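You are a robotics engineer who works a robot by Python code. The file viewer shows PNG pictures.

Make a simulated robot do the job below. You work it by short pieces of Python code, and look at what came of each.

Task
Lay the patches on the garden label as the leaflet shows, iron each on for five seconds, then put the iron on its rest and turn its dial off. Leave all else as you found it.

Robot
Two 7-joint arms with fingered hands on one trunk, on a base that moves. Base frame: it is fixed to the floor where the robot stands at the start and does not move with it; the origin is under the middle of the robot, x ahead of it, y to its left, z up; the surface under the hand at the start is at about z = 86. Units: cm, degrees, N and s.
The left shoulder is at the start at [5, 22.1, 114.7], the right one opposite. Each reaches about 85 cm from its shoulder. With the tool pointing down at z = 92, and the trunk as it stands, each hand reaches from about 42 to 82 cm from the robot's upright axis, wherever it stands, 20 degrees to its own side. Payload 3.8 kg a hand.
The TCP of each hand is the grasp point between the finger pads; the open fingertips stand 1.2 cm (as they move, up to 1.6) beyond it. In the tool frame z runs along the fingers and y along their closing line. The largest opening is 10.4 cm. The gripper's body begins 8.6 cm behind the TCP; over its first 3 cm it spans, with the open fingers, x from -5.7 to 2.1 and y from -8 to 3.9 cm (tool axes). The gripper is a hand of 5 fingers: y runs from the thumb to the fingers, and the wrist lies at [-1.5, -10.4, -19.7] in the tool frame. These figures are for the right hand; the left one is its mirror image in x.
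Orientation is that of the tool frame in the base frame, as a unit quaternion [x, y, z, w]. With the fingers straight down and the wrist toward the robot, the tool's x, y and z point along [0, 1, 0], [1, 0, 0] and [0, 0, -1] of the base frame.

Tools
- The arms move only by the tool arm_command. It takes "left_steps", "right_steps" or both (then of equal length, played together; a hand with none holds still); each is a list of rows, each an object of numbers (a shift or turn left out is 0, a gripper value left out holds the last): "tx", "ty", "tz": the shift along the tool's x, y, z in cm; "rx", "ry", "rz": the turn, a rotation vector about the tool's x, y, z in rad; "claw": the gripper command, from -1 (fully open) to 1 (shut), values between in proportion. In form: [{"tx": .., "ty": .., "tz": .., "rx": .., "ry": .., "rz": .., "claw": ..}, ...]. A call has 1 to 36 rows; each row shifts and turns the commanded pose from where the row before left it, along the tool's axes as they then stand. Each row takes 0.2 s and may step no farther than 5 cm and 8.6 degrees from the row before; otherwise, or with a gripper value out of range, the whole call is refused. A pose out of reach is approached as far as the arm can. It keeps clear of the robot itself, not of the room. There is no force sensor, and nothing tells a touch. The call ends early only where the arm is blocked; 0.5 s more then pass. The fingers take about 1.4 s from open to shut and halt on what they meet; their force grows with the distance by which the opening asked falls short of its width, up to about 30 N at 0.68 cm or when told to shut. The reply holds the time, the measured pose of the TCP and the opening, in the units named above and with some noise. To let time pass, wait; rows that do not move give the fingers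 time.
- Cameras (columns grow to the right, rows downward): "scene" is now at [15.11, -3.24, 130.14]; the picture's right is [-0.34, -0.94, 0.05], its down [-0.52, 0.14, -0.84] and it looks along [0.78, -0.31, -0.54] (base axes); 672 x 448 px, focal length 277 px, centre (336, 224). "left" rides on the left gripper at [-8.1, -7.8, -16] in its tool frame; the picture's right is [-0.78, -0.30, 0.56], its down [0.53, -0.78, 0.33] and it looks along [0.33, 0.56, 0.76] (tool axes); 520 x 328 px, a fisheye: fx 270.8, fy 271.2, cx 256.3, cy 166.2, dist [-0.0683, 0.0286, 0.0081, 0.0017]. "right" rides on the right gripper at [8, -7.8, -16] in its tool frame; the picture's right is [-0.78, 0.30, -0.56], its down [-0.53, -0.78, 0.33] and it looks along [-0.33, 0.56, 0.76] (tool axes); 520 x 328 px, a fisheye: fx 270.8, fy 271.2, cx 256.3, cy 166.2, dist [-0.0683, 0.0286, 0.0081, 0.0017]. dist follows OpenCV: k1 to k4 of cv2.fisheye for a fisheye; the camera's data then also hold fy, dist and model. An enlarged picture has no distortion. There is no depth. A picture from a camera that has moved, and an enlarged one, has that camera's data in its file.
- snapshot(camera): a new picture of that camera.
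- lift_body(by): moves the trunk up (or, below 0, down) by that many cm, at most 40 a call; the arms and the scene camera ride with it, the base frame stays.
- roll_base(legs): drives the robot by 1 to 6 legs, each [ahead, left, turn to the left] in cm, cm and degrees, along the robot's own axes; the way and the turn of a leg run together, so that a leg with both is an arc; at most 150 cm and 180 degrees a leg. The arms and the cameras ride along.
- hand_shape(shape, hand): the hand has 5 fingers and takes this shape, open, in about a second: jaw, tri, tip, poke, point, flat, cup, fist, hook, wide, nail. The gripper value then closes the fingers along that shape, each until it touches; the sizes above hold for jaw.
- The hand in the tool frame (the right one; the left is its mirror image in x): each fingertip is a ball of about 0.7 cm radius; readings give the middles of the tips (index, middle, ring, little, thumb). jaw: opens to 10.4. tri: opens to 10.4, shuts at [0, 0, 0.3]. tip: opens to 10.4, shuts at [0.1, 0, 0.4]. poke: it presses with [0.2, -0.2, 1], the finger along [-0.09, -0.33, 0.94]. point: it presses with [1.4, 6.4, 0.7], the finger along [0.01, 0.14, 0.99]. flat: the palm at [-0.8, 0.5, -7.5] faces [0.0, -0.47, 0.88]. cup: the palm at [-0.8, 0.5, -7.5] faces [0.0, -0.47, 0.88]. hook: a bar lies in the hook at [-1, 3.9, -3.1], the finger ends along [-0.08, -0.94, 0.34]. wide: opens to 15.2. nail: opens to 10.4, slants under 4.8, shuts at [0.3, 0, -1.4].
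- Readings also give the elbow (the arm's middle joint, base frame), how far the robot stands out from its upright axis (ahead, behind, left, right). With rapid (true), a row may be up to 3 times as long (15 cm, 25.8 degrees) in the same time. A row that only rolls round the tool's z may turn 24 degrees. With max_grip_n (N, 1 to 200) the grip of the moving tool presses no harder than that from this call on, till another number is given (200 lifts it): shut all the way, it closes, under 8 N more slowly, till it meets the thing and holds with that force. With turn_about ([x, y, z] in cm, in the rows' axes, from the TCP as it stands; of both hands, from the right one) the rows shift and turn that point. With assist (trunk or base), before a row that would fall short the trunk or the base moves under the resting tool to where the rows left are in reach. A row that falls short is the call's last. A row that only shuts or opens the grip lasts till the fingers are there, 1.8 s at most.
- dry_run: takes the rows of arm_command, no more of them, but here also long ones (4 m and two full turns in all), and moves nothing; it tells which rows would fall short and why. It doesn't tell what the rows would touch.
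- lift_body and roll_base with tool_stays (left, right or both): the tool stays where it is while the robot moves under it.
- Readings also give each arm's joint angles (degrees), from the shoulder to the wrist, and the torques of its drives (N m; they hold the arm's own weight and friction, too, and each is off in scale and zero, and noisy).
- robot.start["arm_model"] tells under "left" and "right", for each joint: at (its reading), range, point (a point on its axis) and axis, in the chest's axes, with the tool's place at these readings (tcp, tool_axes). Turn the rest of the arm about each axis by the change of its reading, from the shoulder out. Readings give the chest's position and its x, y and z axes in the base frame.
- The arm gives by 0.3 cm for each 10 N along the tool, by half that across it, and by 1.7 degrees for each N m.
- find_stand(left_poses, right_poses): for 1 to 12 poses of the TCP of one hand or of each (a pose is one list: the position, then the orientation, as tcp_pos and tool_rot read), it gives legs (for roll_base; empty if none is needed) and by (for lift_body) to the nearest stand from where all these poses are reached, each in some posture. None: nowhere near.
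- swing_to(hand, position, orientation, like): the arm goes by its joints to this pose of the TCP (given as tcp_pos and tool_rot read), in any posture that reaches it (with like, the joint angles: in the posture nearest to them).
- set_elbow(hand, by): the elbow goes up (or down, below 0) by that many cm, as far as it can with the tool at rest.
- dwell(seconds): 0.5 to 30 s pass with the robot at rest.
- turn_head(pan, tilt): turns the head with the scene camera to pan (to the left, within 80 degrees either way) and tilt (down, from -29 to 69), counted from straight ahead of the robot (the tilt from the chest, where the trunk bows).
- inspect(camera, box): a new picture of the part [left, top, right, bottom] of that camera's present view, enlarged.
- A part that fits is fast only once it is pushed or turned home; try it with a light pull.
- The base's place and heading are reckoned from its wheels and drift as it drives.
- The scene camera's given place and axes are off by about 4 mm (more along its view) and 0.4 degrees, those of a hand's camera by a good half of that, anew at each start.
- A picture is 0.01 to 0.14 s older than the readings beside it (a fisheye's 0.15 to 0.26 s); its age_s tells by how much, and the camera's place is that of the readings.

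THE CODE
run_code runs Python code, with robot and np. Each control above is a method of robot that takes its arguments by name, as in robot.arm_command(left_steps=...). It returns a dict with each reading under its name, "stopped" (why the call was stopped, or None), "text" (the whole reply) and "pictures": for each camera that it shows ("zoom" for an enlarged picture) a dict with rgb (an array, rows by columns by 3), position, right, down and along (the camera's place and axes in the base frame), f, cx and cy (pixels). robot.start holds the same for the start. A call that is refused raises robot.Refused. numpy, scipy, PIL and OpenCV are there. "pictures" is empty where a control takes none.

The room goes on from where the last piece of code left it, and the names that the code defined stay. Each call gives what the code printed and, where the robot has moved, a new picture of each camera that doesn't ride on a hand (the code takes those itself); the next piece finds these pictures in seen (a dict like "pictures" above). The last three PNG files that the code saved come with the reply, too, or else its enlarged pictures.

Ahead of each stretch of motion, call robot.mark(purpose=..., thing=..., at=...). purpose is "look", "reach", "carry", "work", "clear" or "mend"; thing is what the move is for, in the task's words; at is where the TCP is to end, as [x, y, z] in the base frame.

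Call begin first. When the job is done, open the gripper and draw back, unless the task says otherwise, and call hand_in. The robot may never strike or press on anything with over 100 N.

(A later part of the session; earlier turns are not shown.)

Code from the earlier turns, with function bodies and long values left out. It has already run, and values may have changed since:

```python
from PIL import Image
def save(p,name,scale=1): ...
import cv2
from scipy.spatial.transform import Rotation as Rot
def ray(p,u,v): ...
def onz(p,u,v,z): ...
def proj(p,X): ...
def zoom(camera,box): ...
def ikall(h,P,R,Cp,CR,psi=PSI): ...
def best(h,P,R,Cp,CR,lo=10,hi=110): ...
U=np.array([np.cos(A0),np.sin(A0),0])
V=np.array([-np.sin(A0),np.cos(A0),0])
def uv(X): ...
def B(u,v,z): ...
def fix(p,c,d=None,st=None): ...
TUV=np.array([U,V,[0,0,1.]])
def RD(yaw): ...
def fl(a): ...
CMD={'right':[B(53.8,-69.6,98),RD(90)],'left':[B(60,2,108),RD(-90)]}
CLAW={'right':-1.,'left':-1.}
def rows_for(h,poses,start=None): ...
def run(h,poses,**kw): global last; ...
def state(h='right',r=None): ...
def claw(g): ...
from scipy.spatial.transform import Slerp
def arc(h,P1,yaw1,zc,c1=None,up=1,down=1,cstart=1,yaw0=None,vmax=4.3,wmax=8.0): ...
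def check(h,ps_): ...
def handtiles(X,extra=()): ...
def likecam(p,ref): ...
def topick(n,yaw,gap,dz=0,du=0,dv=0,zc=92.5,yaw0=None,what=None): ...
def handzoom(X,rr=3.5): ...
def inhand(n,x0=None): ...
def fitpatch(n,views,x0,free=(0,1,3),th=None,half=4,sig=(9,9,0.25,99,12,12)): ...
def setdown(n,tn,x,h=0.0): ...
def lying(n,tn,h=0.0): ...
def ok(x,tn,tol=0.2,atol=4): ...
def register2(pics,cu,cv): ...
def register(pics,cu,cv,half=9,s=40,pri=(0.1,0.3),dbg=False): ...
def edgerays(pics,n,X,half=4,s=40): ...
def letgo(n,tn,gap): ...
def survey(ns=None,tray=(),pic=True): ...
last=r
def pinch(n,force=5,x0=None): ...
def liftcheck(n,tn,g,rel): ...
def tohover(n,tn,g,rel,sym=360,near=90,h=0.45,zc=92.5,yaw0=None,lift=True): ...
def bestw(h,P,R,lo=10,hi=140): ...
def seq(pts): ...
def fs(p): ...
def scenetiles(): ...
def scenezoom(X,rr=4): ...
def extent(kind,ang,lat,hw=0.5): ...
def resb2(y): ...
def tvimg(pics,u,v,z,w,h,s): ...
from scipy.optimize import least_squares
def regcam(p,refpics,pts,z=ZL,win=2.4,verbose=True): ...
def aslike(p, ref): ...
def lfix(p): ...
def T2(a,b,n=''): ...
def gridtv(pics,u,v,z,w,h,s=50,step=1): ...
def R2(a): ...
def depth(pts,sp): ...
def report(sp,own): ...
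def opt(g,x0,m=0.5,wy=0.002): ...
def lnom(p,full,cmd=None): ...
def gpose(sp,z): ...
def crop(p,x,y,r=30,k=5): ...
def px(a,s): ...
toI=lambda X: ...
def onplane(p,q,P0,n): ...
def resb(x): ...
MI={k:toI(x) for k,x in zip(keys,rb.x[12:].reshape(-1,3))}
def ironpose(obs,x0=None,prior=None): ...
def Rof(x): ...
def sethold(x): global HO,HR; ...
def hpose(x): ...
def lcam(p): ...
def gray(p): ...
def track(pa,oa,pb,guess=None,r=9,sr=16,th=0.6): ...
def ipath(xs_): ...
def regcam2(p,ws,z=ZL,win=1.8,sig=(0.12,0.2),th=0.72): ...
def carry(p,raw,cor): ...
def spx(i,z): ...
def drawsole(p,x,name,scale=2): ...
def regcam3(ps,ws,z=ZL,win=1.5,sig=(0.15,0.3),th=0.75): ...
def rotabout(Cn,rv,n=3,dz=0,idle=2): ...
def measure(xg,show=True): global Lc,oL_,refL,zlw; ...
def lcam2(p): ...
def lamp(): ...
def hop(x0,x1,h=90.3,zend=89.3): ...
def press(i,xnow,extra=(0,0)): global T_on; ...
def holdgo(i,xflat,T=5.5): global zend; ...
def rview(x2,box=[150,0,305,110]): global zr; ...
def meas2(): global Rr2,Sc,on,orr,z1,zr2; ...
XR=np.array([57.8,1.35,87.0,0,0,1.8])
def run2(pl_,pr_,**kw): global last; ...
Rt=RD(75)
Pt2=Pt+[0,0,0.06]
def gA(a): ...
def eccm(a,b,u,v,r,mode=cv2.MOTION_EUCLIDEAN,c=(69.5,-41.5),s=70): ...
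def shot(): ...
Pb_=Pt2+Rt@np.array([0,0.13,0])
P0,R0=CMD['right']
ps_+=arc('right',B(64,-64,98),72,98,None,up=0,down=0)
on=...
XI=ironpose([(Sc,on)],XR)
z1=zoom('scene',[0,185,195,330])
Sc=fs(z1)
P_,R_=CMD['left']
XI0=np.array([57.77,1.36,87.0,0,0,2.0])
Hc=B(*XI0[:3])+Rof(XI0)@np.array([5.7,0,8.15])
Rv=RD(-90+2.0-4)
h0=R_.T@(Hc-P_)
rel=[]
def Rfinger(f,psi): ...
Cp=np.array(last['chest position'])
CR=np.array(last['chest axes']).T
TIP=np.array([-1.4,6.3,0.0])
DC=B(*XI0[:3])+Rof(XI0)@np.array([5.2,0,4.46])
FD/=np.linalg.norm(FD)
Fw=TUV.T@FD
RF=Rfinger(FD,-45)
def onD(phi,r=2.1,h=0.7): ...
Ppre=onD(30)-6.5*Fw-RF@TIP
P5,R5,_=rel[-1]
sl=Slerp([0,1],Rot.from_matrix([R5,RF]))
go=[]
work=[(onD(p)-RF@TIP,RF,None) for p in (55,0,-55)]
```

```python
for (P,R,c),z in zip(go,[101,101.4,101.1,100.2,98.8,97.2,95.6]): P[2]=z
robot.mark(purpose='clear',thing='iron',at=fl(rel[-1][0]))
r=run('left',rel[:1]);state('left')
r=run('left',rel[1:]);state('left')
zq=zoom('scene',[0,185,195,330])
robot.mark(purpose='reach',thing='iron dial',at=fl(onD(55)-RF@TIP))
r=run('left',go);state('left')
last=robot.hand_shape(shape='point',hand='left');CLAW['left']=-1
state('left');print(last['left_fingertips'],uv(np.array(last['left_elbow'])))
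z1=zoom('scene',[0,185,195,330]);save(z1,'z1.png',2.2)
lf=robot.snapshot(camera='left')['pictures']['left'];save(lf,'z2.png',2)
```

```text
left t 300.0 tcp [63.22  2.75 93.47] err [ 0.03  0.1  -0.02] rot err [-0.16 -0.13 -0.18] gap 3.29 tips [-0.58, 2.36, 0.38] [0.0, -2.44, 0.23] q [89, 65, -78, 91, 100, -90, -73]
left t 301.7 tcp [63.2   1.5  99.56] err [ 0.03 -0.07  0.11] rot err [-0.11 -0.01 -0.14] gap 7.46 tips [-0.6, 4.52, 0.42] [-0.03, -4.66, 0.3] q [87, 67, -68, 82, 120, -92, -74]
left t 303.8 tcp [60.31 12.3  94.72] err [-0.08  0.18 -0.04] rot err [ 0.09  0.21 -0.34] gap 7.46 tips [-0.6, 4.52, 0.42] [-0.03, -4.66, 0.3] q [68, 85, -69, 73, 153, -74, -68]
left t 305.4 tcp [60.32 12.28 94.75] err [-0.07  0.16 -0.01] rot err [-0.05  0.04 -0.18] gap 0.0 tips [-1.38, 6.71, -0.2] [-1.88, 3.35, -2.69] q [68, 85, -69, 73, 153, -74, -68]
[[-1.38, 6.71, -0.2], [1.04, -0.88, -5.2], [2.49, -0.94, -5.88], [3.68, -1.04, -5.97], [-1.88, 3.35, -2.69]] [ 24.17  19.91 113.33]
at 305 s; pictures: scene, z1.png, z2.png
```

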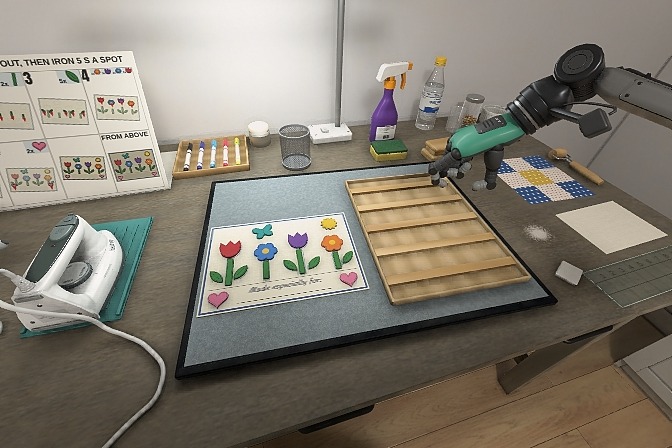

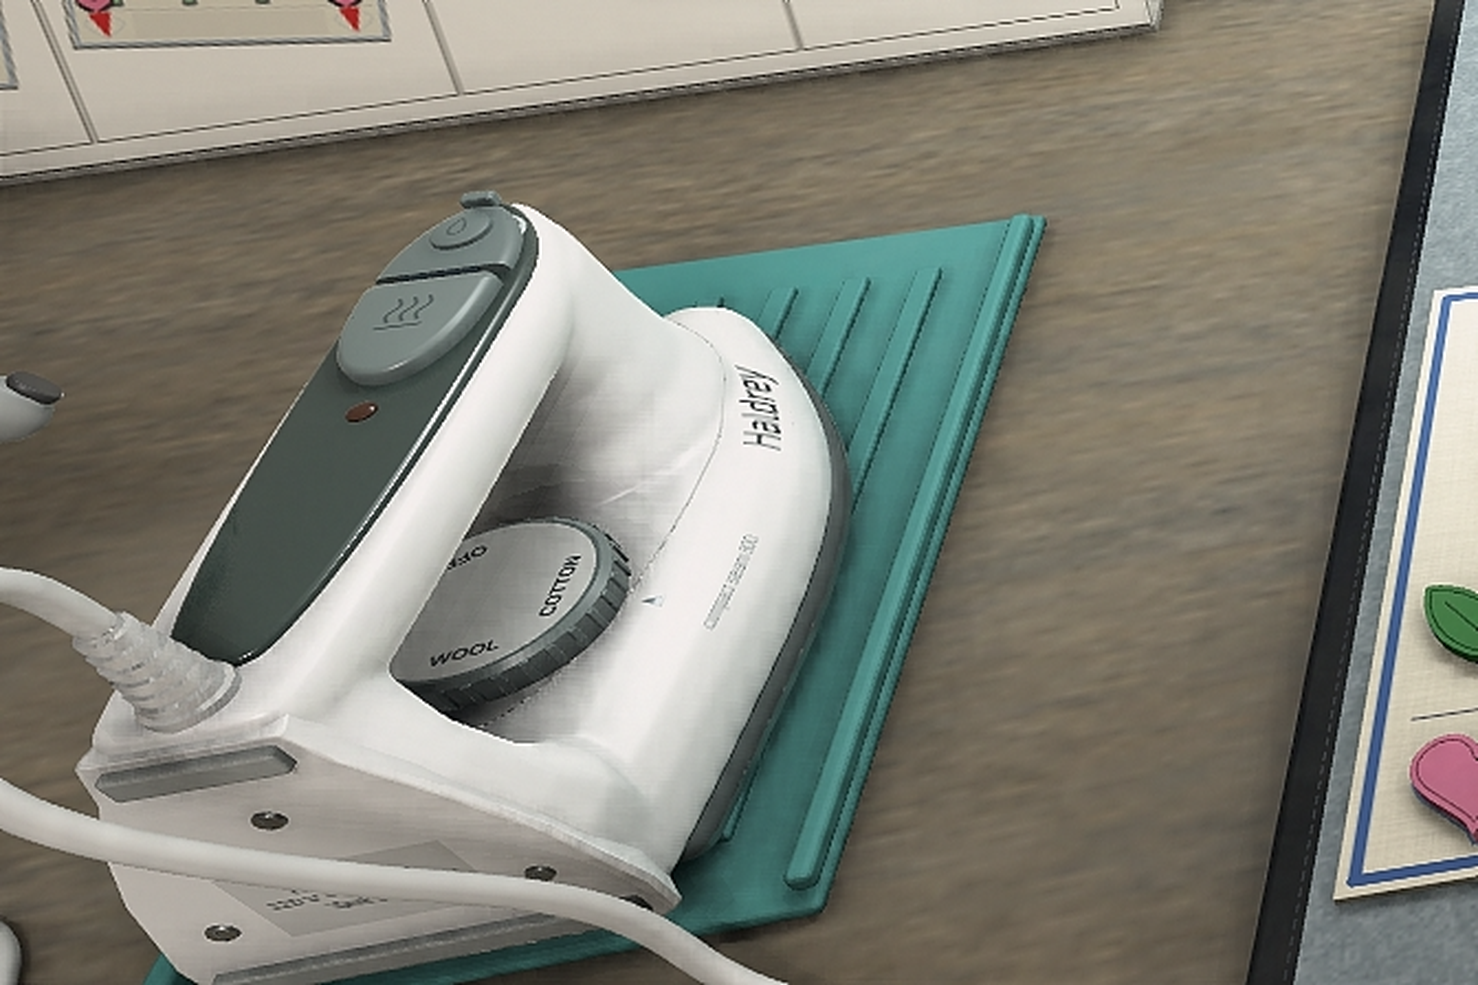

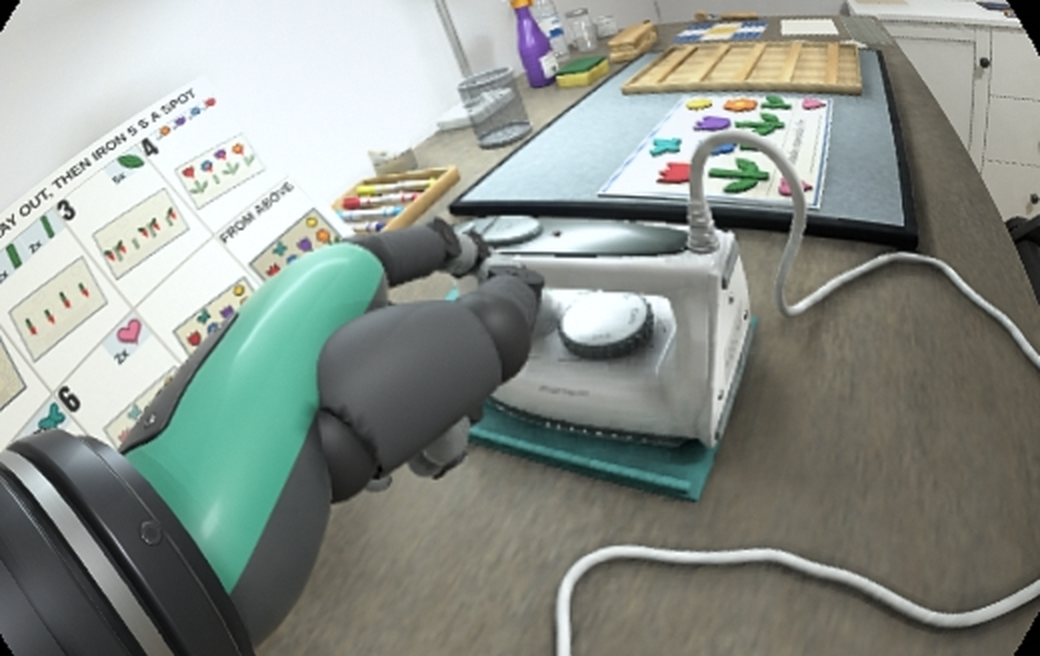

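```python
zl5=zoom('left',[205,90,375,230]);save(zl5,'z1.png',2.2)
zs5=zoom('scene',[0,225,40,262]);save(zs5,'z2.png',1.5)
P_,R_=CMD['left'];Xt=P_+R_@np.array([-1.38,6.71,-0.2]);print(uv(Xt),proj(fs(zs5),Xt)*1.5)
def lcamz(p):
    full=robot.snapshot(camera='left')['pictures']['left'];return fix(lnom(p,full),'left')
L5=lcamz(zl5);print(proj(L5,Xt)*2.2,proj(L5,DC)*2.2)
on={k:px(v,2.2) for k,v in dict(lamp=(361,412),steam=(398,326),H=(779,446),y=(737,370),ptr=(656,601),cR=(712,626),oR=(750,538),N=(574,560),O=(478,551),scU=(269,820),scR=(541,873),scL=(222,933)).items()}
Sc=fs(z1);XI=ironpose([(Sc,on)],XR);zI=z1
print(uv(onz(Sc,823/2.2,908/2.2,86.75)),uv(onz(Sc,1046/2.2,217/2.2,86.75)))
```

```text
[63.92  7.05 97.72] [[ 26.05 415.08]]
[[278.03 440.96]] [[614.69 551.37]]
u,v,z,roll,pitch,yaw [57.81  1.29 87.07  0.25  0.06  2.35] rms 0.57 max 1.3
[56.3  -5.52 86.75] [80.62 -4.63 86.75]
at 305 s; pictures: z1.png, z2.png
```

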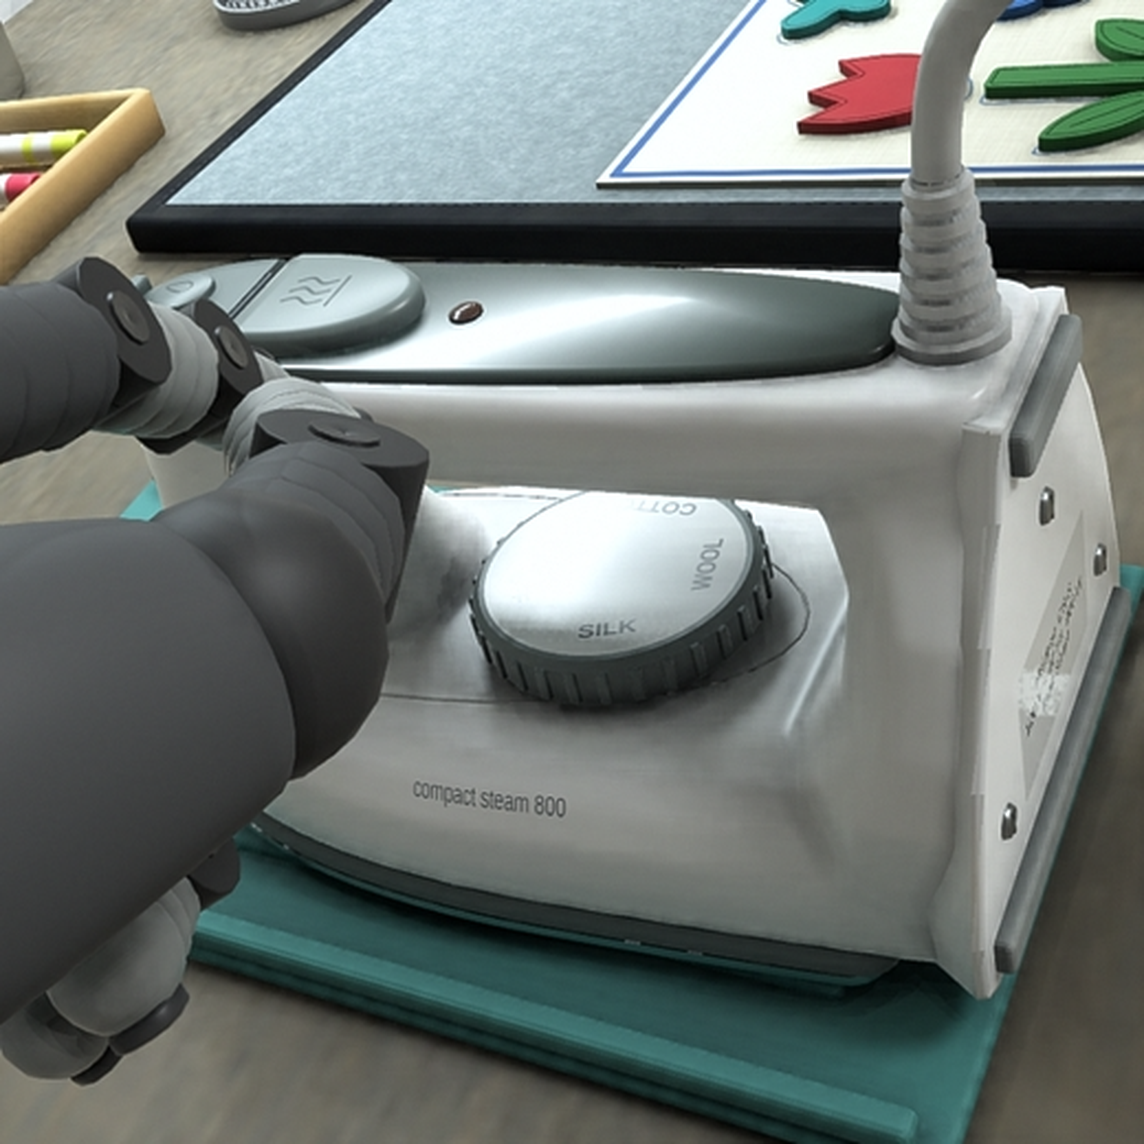

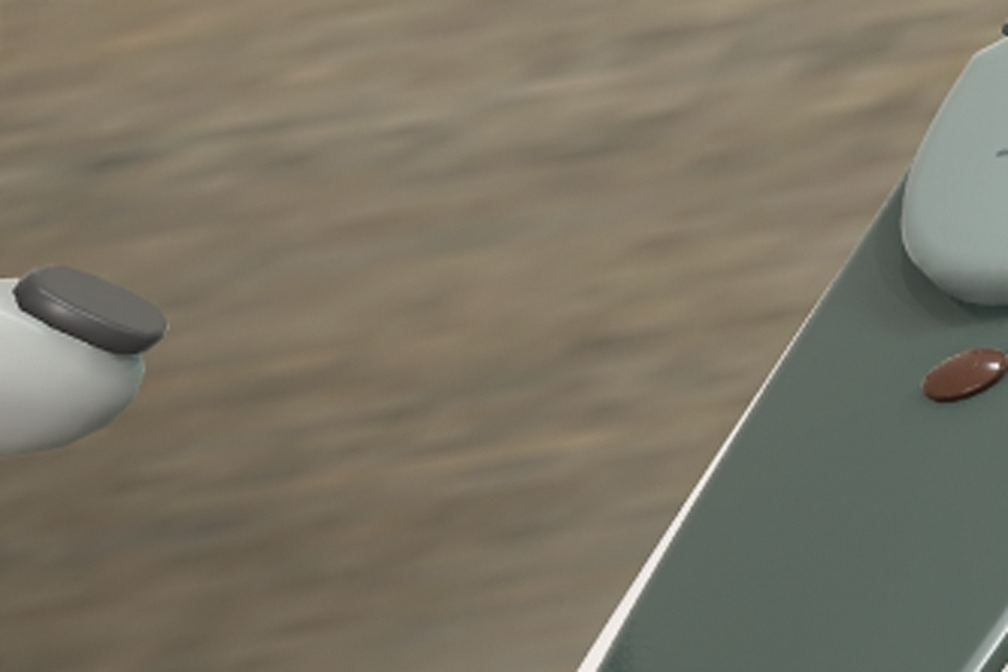

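```python
XI0=np.array([57.81,1.3,87.04,0,0,2.3]);DC=B(*XI0[:3])+Rof(XI0)@np.array([5.2,0,4.46]);print(uv(DC))
TIP=np.array([-1.38,6.71,-0.2])
def fp(phi,h,r=2.1): return (onD(phi,r,h)-RF@TIP,RF,None)
for phi in (63,-58): print('thumb',Rof(XI0).T@(fp(phi,0.7)[0]+RF@np.array([-1.88,3.35,-2.69])-B(*XI0[:3])))
P0=CMD['left'][0];P1=fp(62,0.95)[0]
ps_=[(P0+(P1-P0)*f_+np.array([0,0,-dz]),RF,None) for f_,dz in [(0.15,0.15),(0.45,0.35),(0.75,0.3),(0.93,0.1),(1,0),(1,0),(1,0)]]
robot.mark(purpose='reach',thing='iron dial',at=fl(fp(62,0.3)[0]))
assert check('left',ps_)
r=run('left',ps_);state('left');tq_d=np.array(last['left_joint torques'])
BD=[25,245,115,305]
def dlook():
    global zd1,zl6
    zd1=zoom('scene',BD);save(zd1,'z1.png',1.8);zl6=zoom('left',[205,90,335,200]);save(zl6,'z2.png',1.8)
dlook()
Xt=CMD['left'][0]+RF@TIP;print(uv(Xt),proj(fs(zd1),Xt)*1.8,proj(fs(zd1),Xt+[0,0,0.35])*1.8,proj(fs(zd1),DC)*1.8)
```

```text
[63.01  1.51 91.5 ]
thumb [4.65 4.19 6.35]
thumb [1.   4.35 6.35]
left t 306.9 tcp [61.24  7.68 89.55] err [-0.05  0.04  0.06] rot err [-0.09  0.16 -0.09] gap 9.59 tips [-1.31, 6.12, 0.0] [-1.79, 3.08, -2.72] q [62, 83, -71, 78, 154, -64, -71]
[64.82  2.57 92.45] [[536.08 221.76]] [[516.85 203.24]] [[617.67 378.33]]
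at 307 s; pictures: scene, z1.png, z2.png
```

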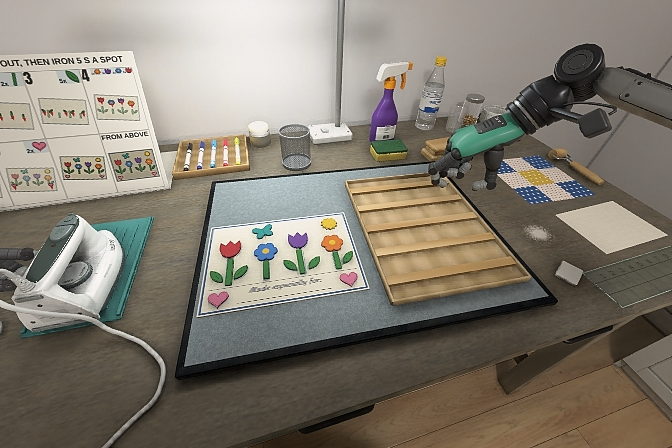

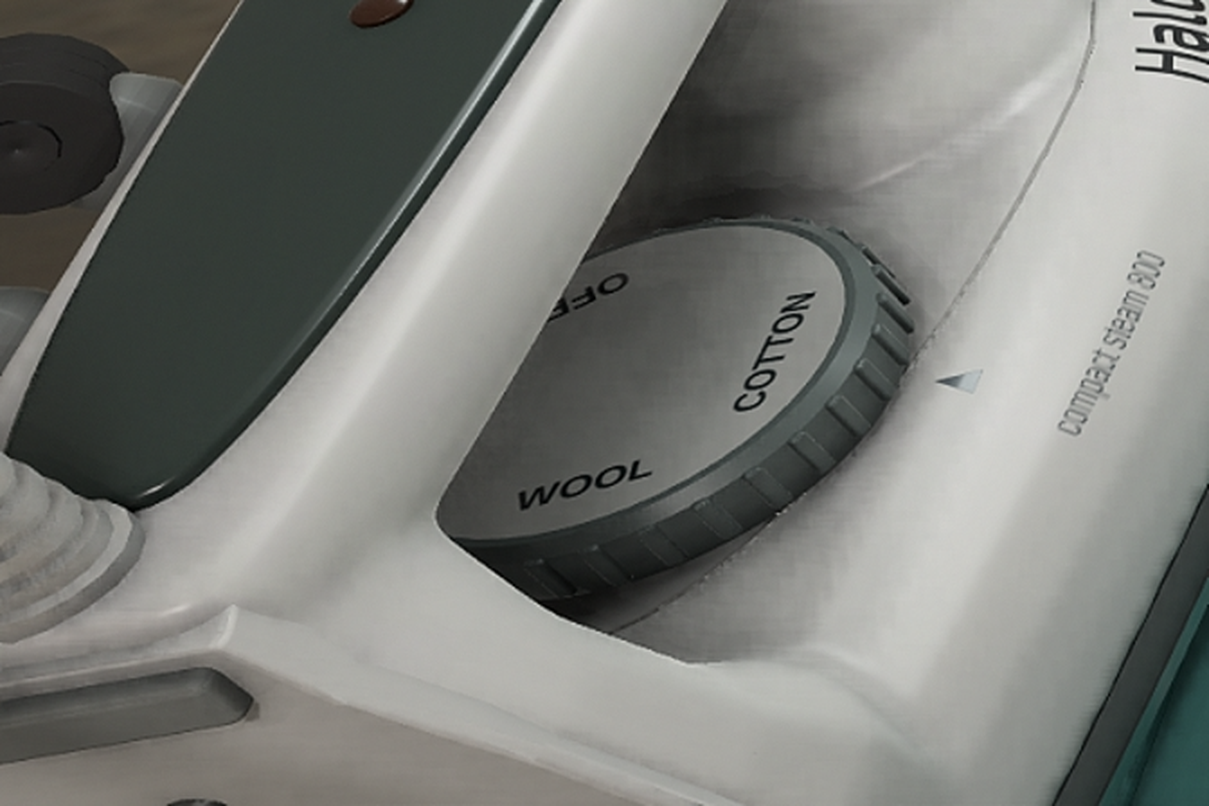

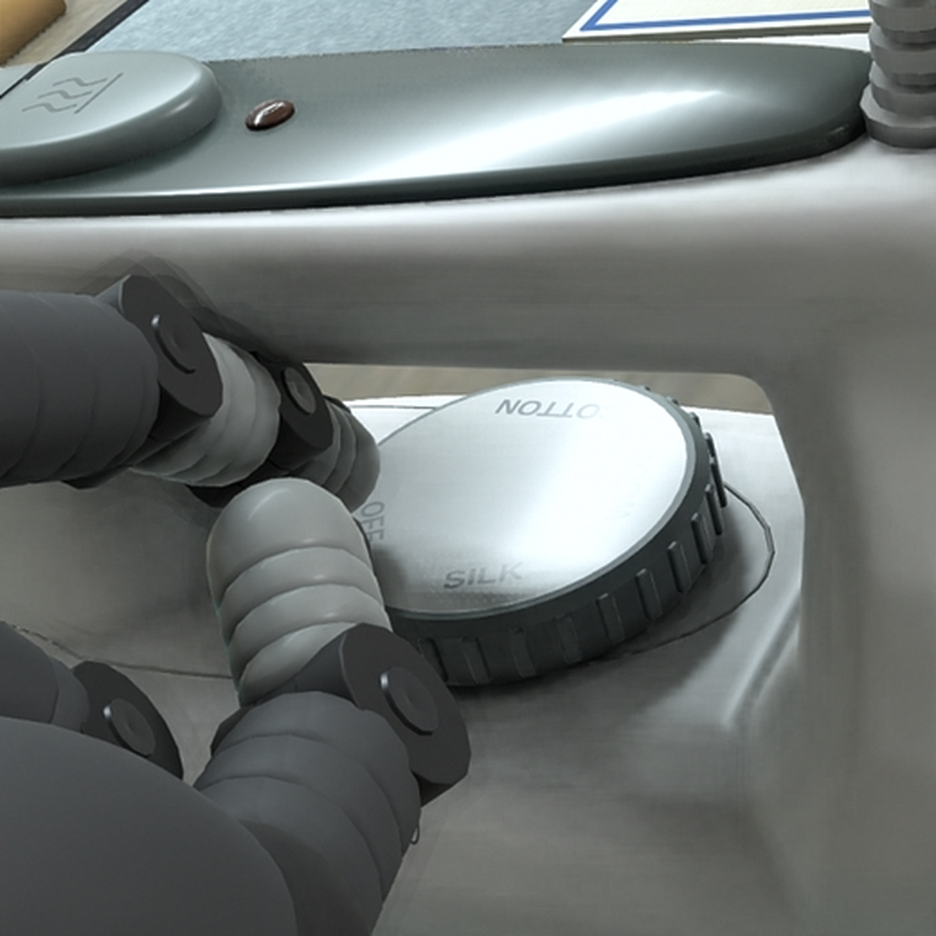

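```python
L6=lcamz(zl6)
o6={k:px(v,1.8) for k,v in dict(lamp=(270,115),steam=(97,93),Ss=(452,580),Ks=(515,571),N=(503,407),O=(374,508)).items()}
x6=ironpose([(L6,o6)],XI0)
def fitT(p,o,x0):
    def res(t): return np.concatenate([proj(p,B(*(x0[:3]+t))+Rof(x0)@MI[k])[0]-q for k,q in o.items()])
    r=least_squares(res,np.zeros(3));print('shift',r.x,np.abs(r.fun).max());return r.x
t6=fitT(L6,o6,XI0)
P_,R_=CMD['left'];Xt=P_+R_@np.array(last['left_fingertips'][0]);print('read tip px',proj(L6,Xt)*1.8,'in iron',Rof(XI0).T@(Xt-B(*(XI0[:3]+t6))))
o,d=ray(L6,331/1.8,455/1.8);Xv=o+d*((Xt-o)@d);print('visible tip in tool',R_.T@(Xv-P_),'in iron',Rof(XI0).T@(Xv-B(*(XI0[:3]+t6))),'px per cm',L6['f']*1.8/np.linalg.norm(Xv-o))
print('ptr',proj(fs(zd1),B(*XI[:3])+Rof(XI)@MI['ptr'])*1.8,'lamp',proj(fs(zd1),B(*XI[:3])+Rof(XI)@MI['lamp'])*1.8)
print(last['left_fingertips'])
```

```text
u,v,z,roll,pitch,yaw [57.63  1.69 86.78  1.71 -0.46  4.64] rms 0.49 max 0.9
shift [-0.24  0.44 -0.21] 4.343255653005315
read tip px [[327.29 475.38]] in iron [6.93 0.88 5.22]
visible tip in tool [-1.48  6.28 -0.07] in iron [6.91 0.71 5.4 ] px per cm 82.75871803242877
ptr [[963.81 382.56]] lamp [[381.86   6.65]]
[[-1.31, 6.12, 0.0], [1.01, -0.72, -5.85], [2.48, -0.89, -6.14], [3.79, -1.01, -6.73], [-1.79, 3.08, -2.72]]
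at 307 s; pictures: none, as the robot has not moved
```

```python
TIP=np.array([-1.4,6.28,0.0]);OFFD=Rof(XI0)@np.array([0.1,-0.3,0.35])
def fp(phi,h,r=2.1): return (onD(phi,r,h)-OFFD-RF@TIP,RF,None)
print(uv(fp(62,0.52)[0]-CMD['left'][0]))
robot.mark(purpose='work',thing='iron dial',at=fl(fp(-57,0.52)[0]))
HD=0.52
r=run('left',[fp(62,0.7),fp(62,HD),fp(56,HD),fp(44,HD),fp(31,HD),fp(18,HD),fp(10,HD),fp(10,HD)])
state('left');print(np.array(last['left_joint torques'])-tq_d)
dlook()
def dialtv(name='z3.png'):
    Image.fromarray(gridtv([fs(zd1)],63,0.5,91.5,8,7,90)).save(name)
dialtv()
```

```text
[ 0.2   0.13 -0.47]
left t 308.8 tcp [60.    8.66 89.08] err [ 0.04 -0.12  0.06] rot err [-0.05  0.04 -0.18] gap 0.0 tips [-1.44, 6.24, -0.03] [-1.79, 3.08, -2.72] q [61, 85, -71, 78, 156, -65, -74]
[-0.77  0.38 -1.11 -1.24 -0.6  -0.08  0.01]
at 309 s; pictures: scene, z1.png, z2.png, z3.png
```

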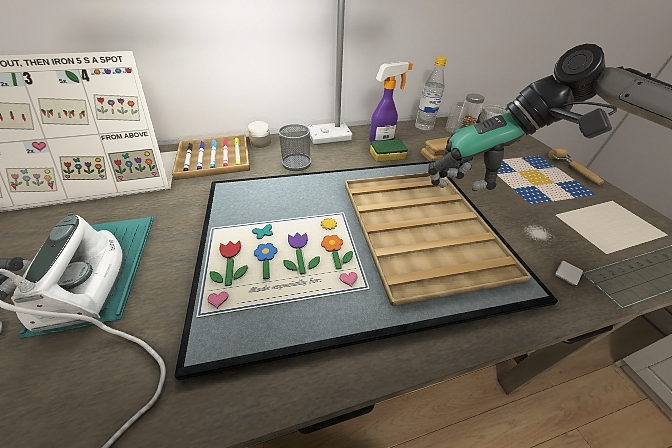

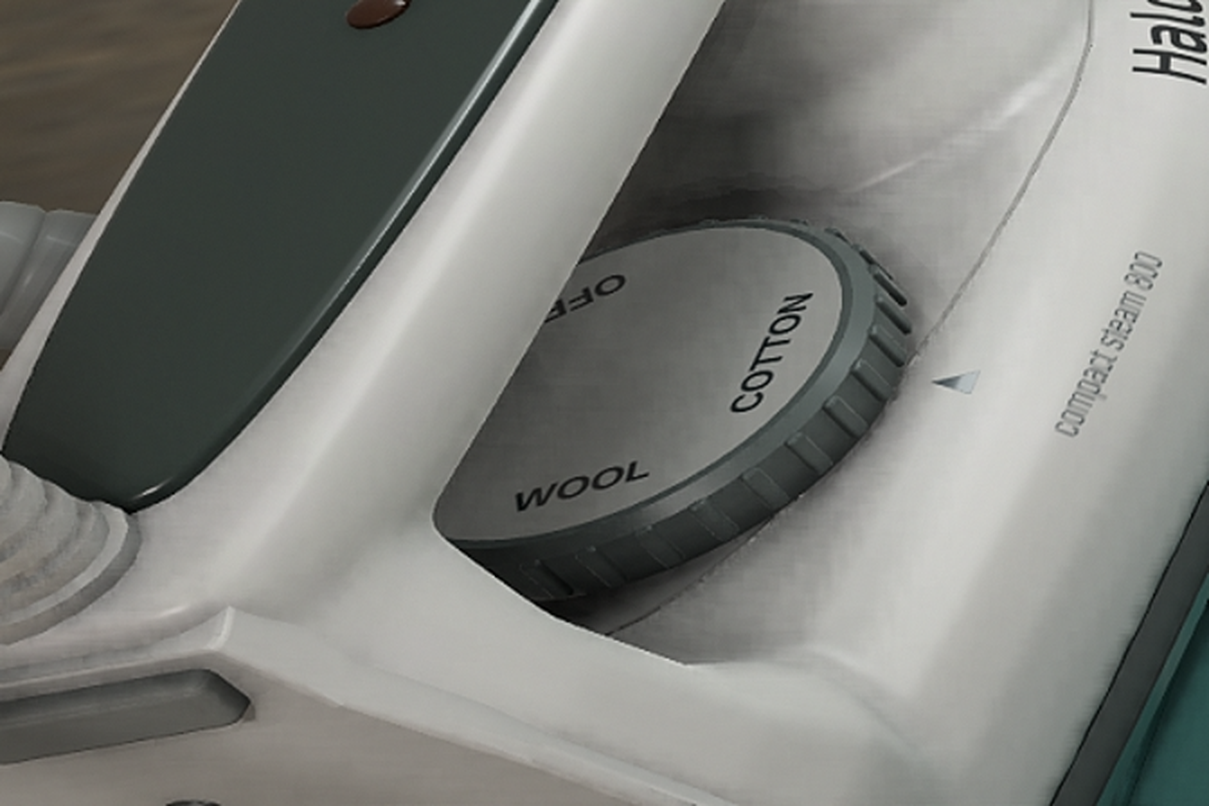

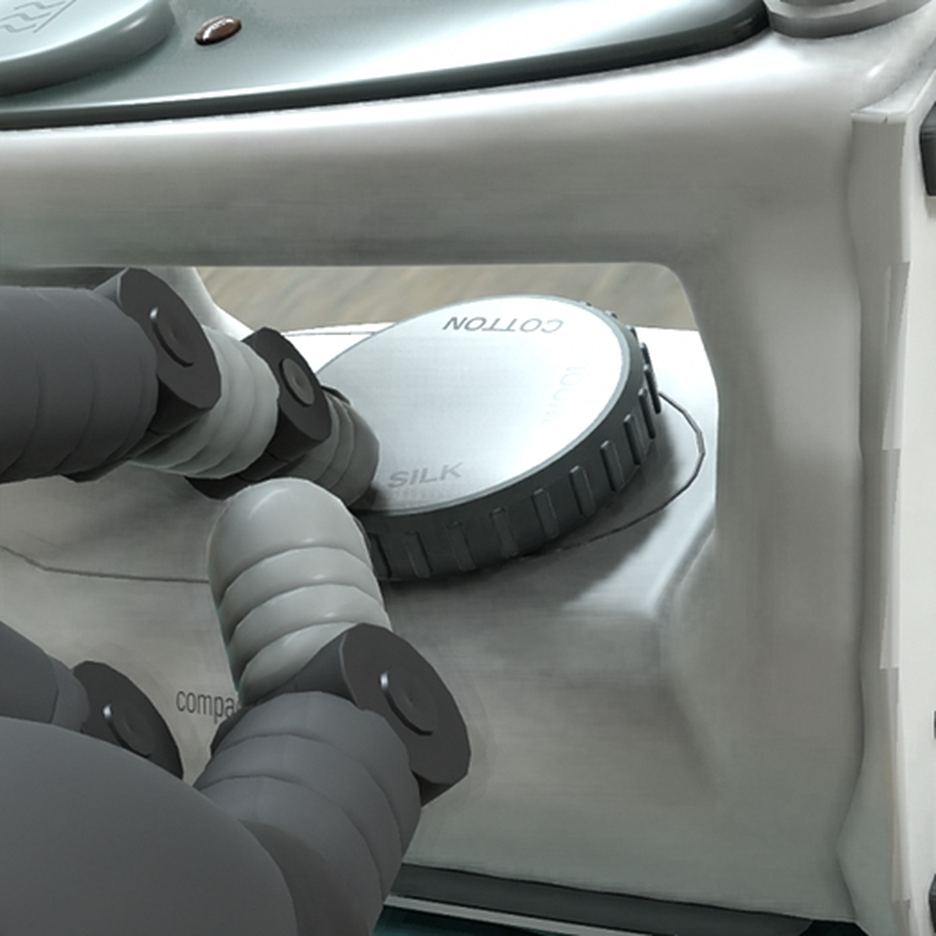

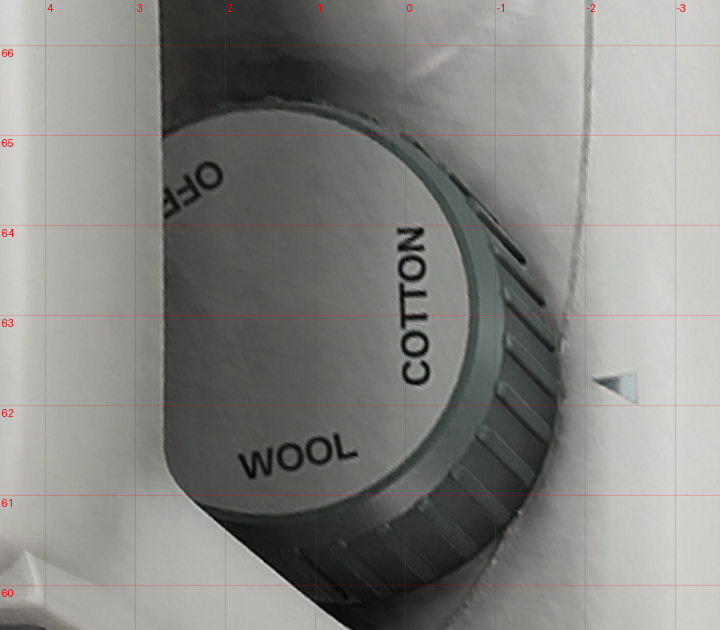

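```python
L7=lcamz(zl6)
o7={k:px(v,1.8) for k,v in dict(lamp=(219,30),Ss=(397,479),Ks=(454,470),N=(453,323),cL=(182,700)).items()}
t7=fitT(L7,o7,XI0)
P_,R_=CMD['left'];Xt=P_+R_@np.array([-1.48,6.28,-0.07])
print('in iron',Rof(XI0).T@(Xt-B(*(XI0[:3]+t7))))
# dial face outline in this picture
edge=np.array([(360,347),(430,310),(520,294),(590,309),(622,345),(627,380),(605,425),(550,470),(480,499),(420,511),(375,512)])/1.8
def resd(c):
    return np.r_[[np.linalg.norm((onz(L7,q[0],q[1],c[2])-B(*c))[:2])-2.23 for q in edge]]
rd=least_squares(resd,uv(DC));print('dial centre in cam frame',rd.x,np.abs(rd.fun).max(),'ball rel. dial',uv(Xt)-rd.x)
im=np.asarray(zl6['rgb']).astype(np.uint8);im=cv2.resize(im,None,fx=1.8,fy=1.8)
for q in edge*1.8: cv2.circle(im,tuple(map(int,q)),3,(255,0,0),-1)
c=proj(L7,Xt)[0]*1.8;cv2.circle(im,tuple(map(int,c)),int(0.68*83),(0,255,0),1);Image.fromarray(im).save('z1.png')
```

```text
shift [-0.36  0.6  -0.13] 3.745363117493156
in iron [5.74 1.75 4.85]
dial centre in cam frame [62.05  2.73 91.87] 0.09365895226066856 ball rel. dial [ 1.07  1.15 -0.11]
at 309 s; pictures: z1.png
```

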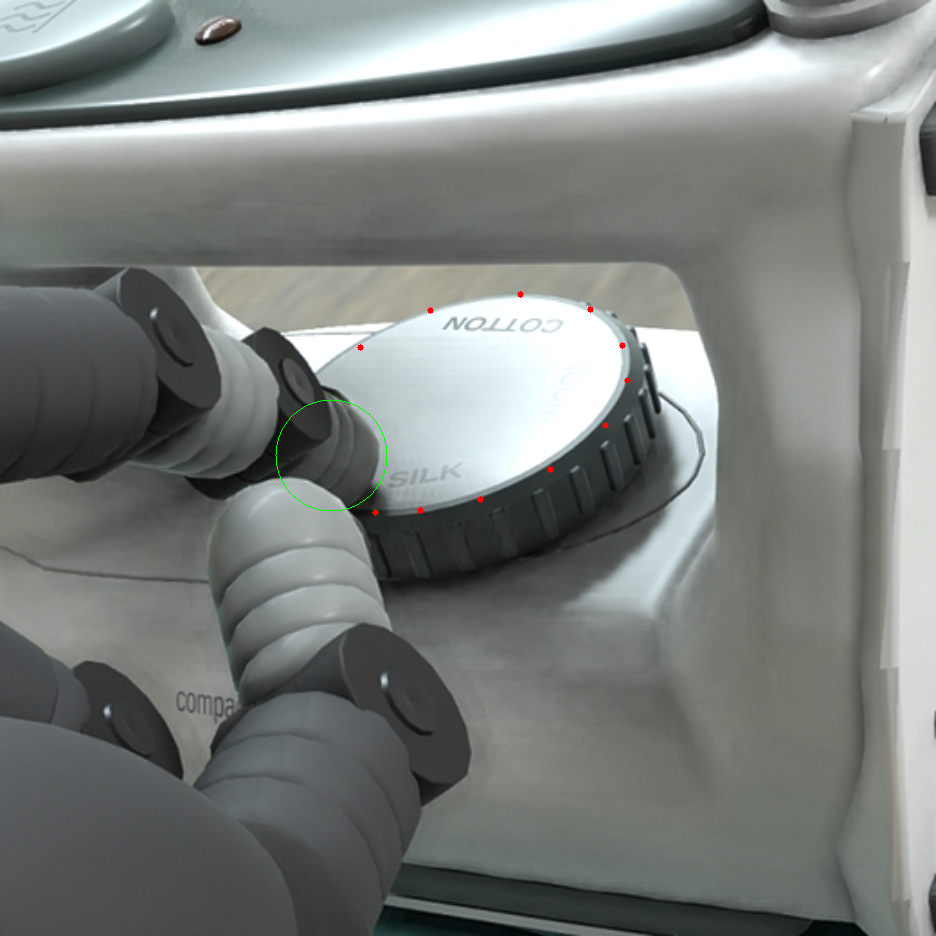

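```python
HD=0.22;zl7=zl6;tq7=np.array(last['left_joint torques'])
r=run('left',[fp(10,HD,2.15),fp(5,HD,2.15),fp(-7,HD,2.15),fp(-20,HD,2.15),fp(-30,HD,2.15),fp(-30,HD,2.15)])
state('left');print(np.array(last['left_joint torques'])-tq7)
dlook();dialtv()
```

```text
left t 310.2 tcp [58.56  8.34 88.93] err [ 0.03 -0.19  0.21] rot err [-0.23  0.09 -0.16] gap 9.6 tips [-1.44, 6.24, -0.03] [-1.79, 3.08, -2.72] q [59, 88, -71, 82, 158, -64, -75]
[-1.88  0.44 -0.41  0.47 -0.38 -0.11 -0.06]
at 310 s; pictures: scene, z1.png, z2.png, z3.png
```

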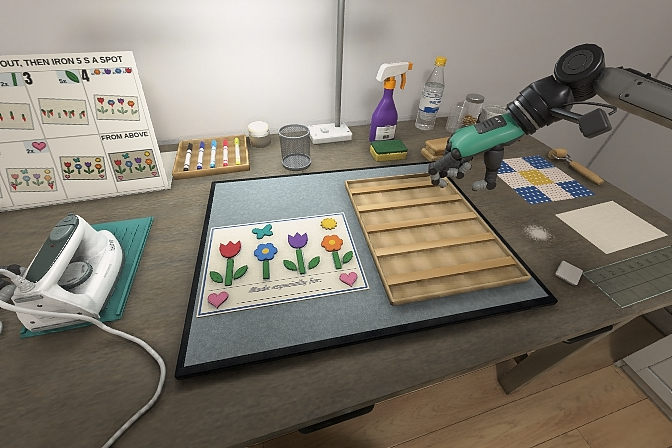

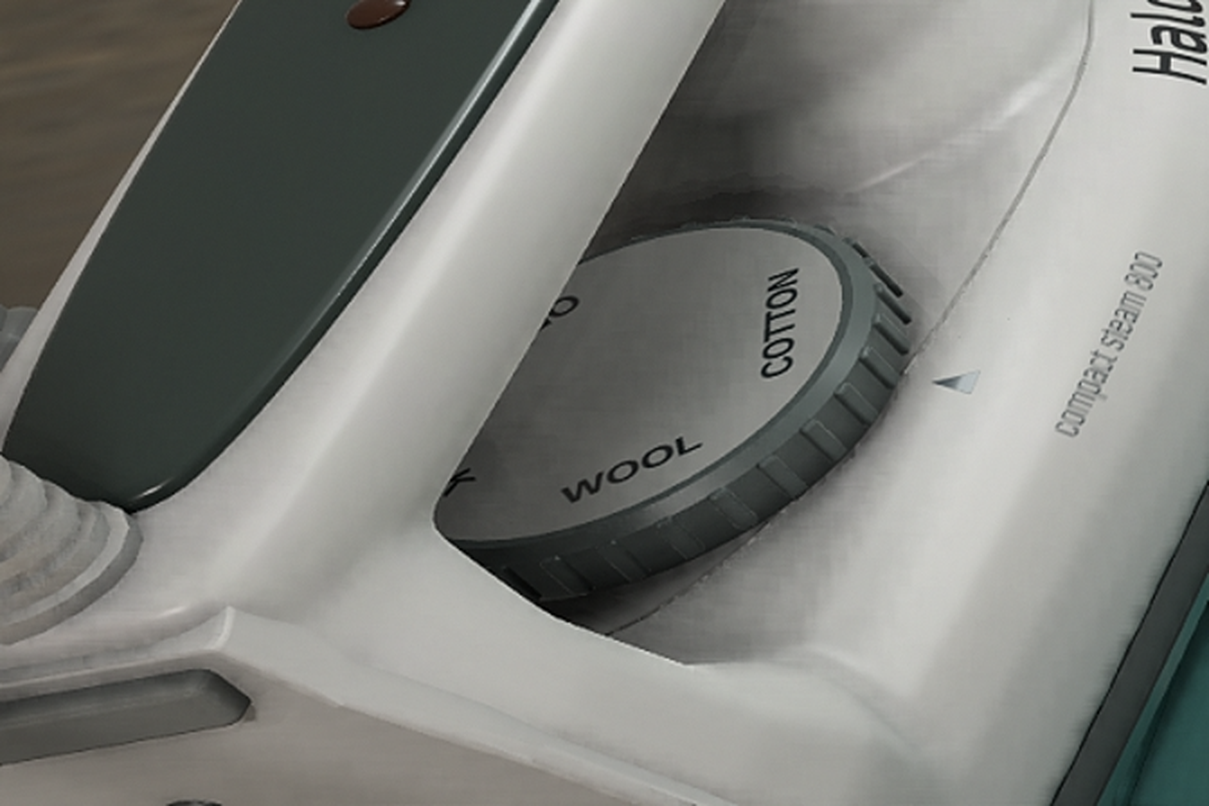

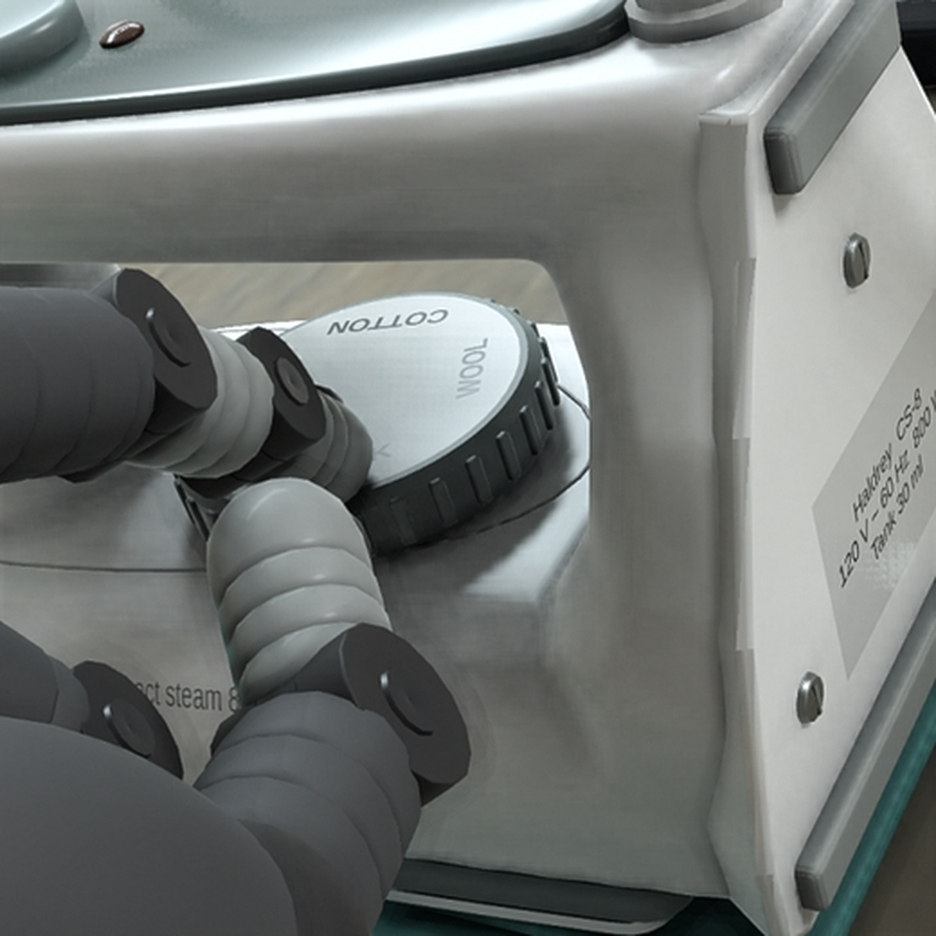

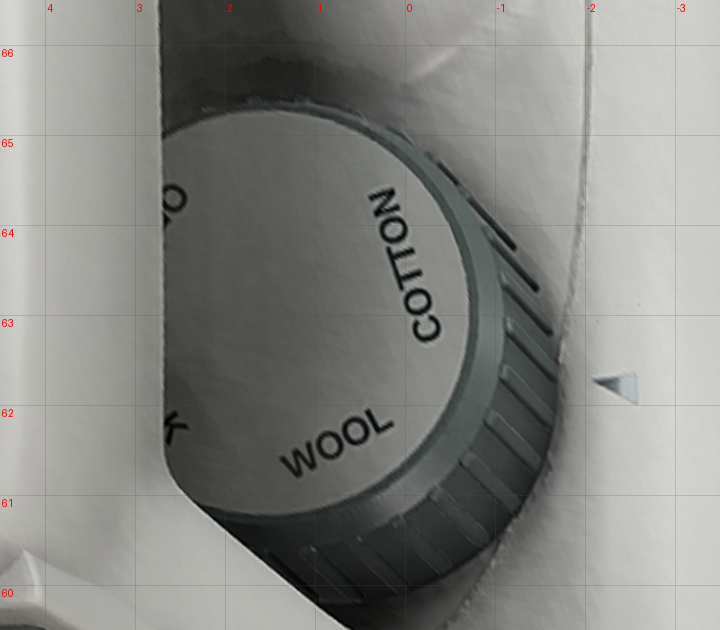

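```python
HD=0.0;tq8=np.array(last['left_joint torques'])
ps_=[fp(-30,HD,2.15),fp(-37,HD,2.15),fp(-48,HD,2.15),fp(-57,HD,2.15),fp(-57,HD,2.15)]
assert check('left',ps_)
r=run('left',ps_)
state('left');print(np.array(last['left_joint torques'])-tq8)
dlook();dialtv()
```

```text
left t 311.4 tcp [57.92  7.81 88.86] err [0.09 0.01 0.36] rot err [-0.41 -0.23  0.05] gap 0.02 tips [-1.44, 6.24, -0.03] [-1.79, 3.08, -2.72] q [58, 89, -72, 85, 159, -62, -76]
[-1.03 -0.03 -1.19 -0.12 -0.42 -0.06 -0.05]
at 311 s; pictures: scene, z1.png, z2.png, z3.png
```

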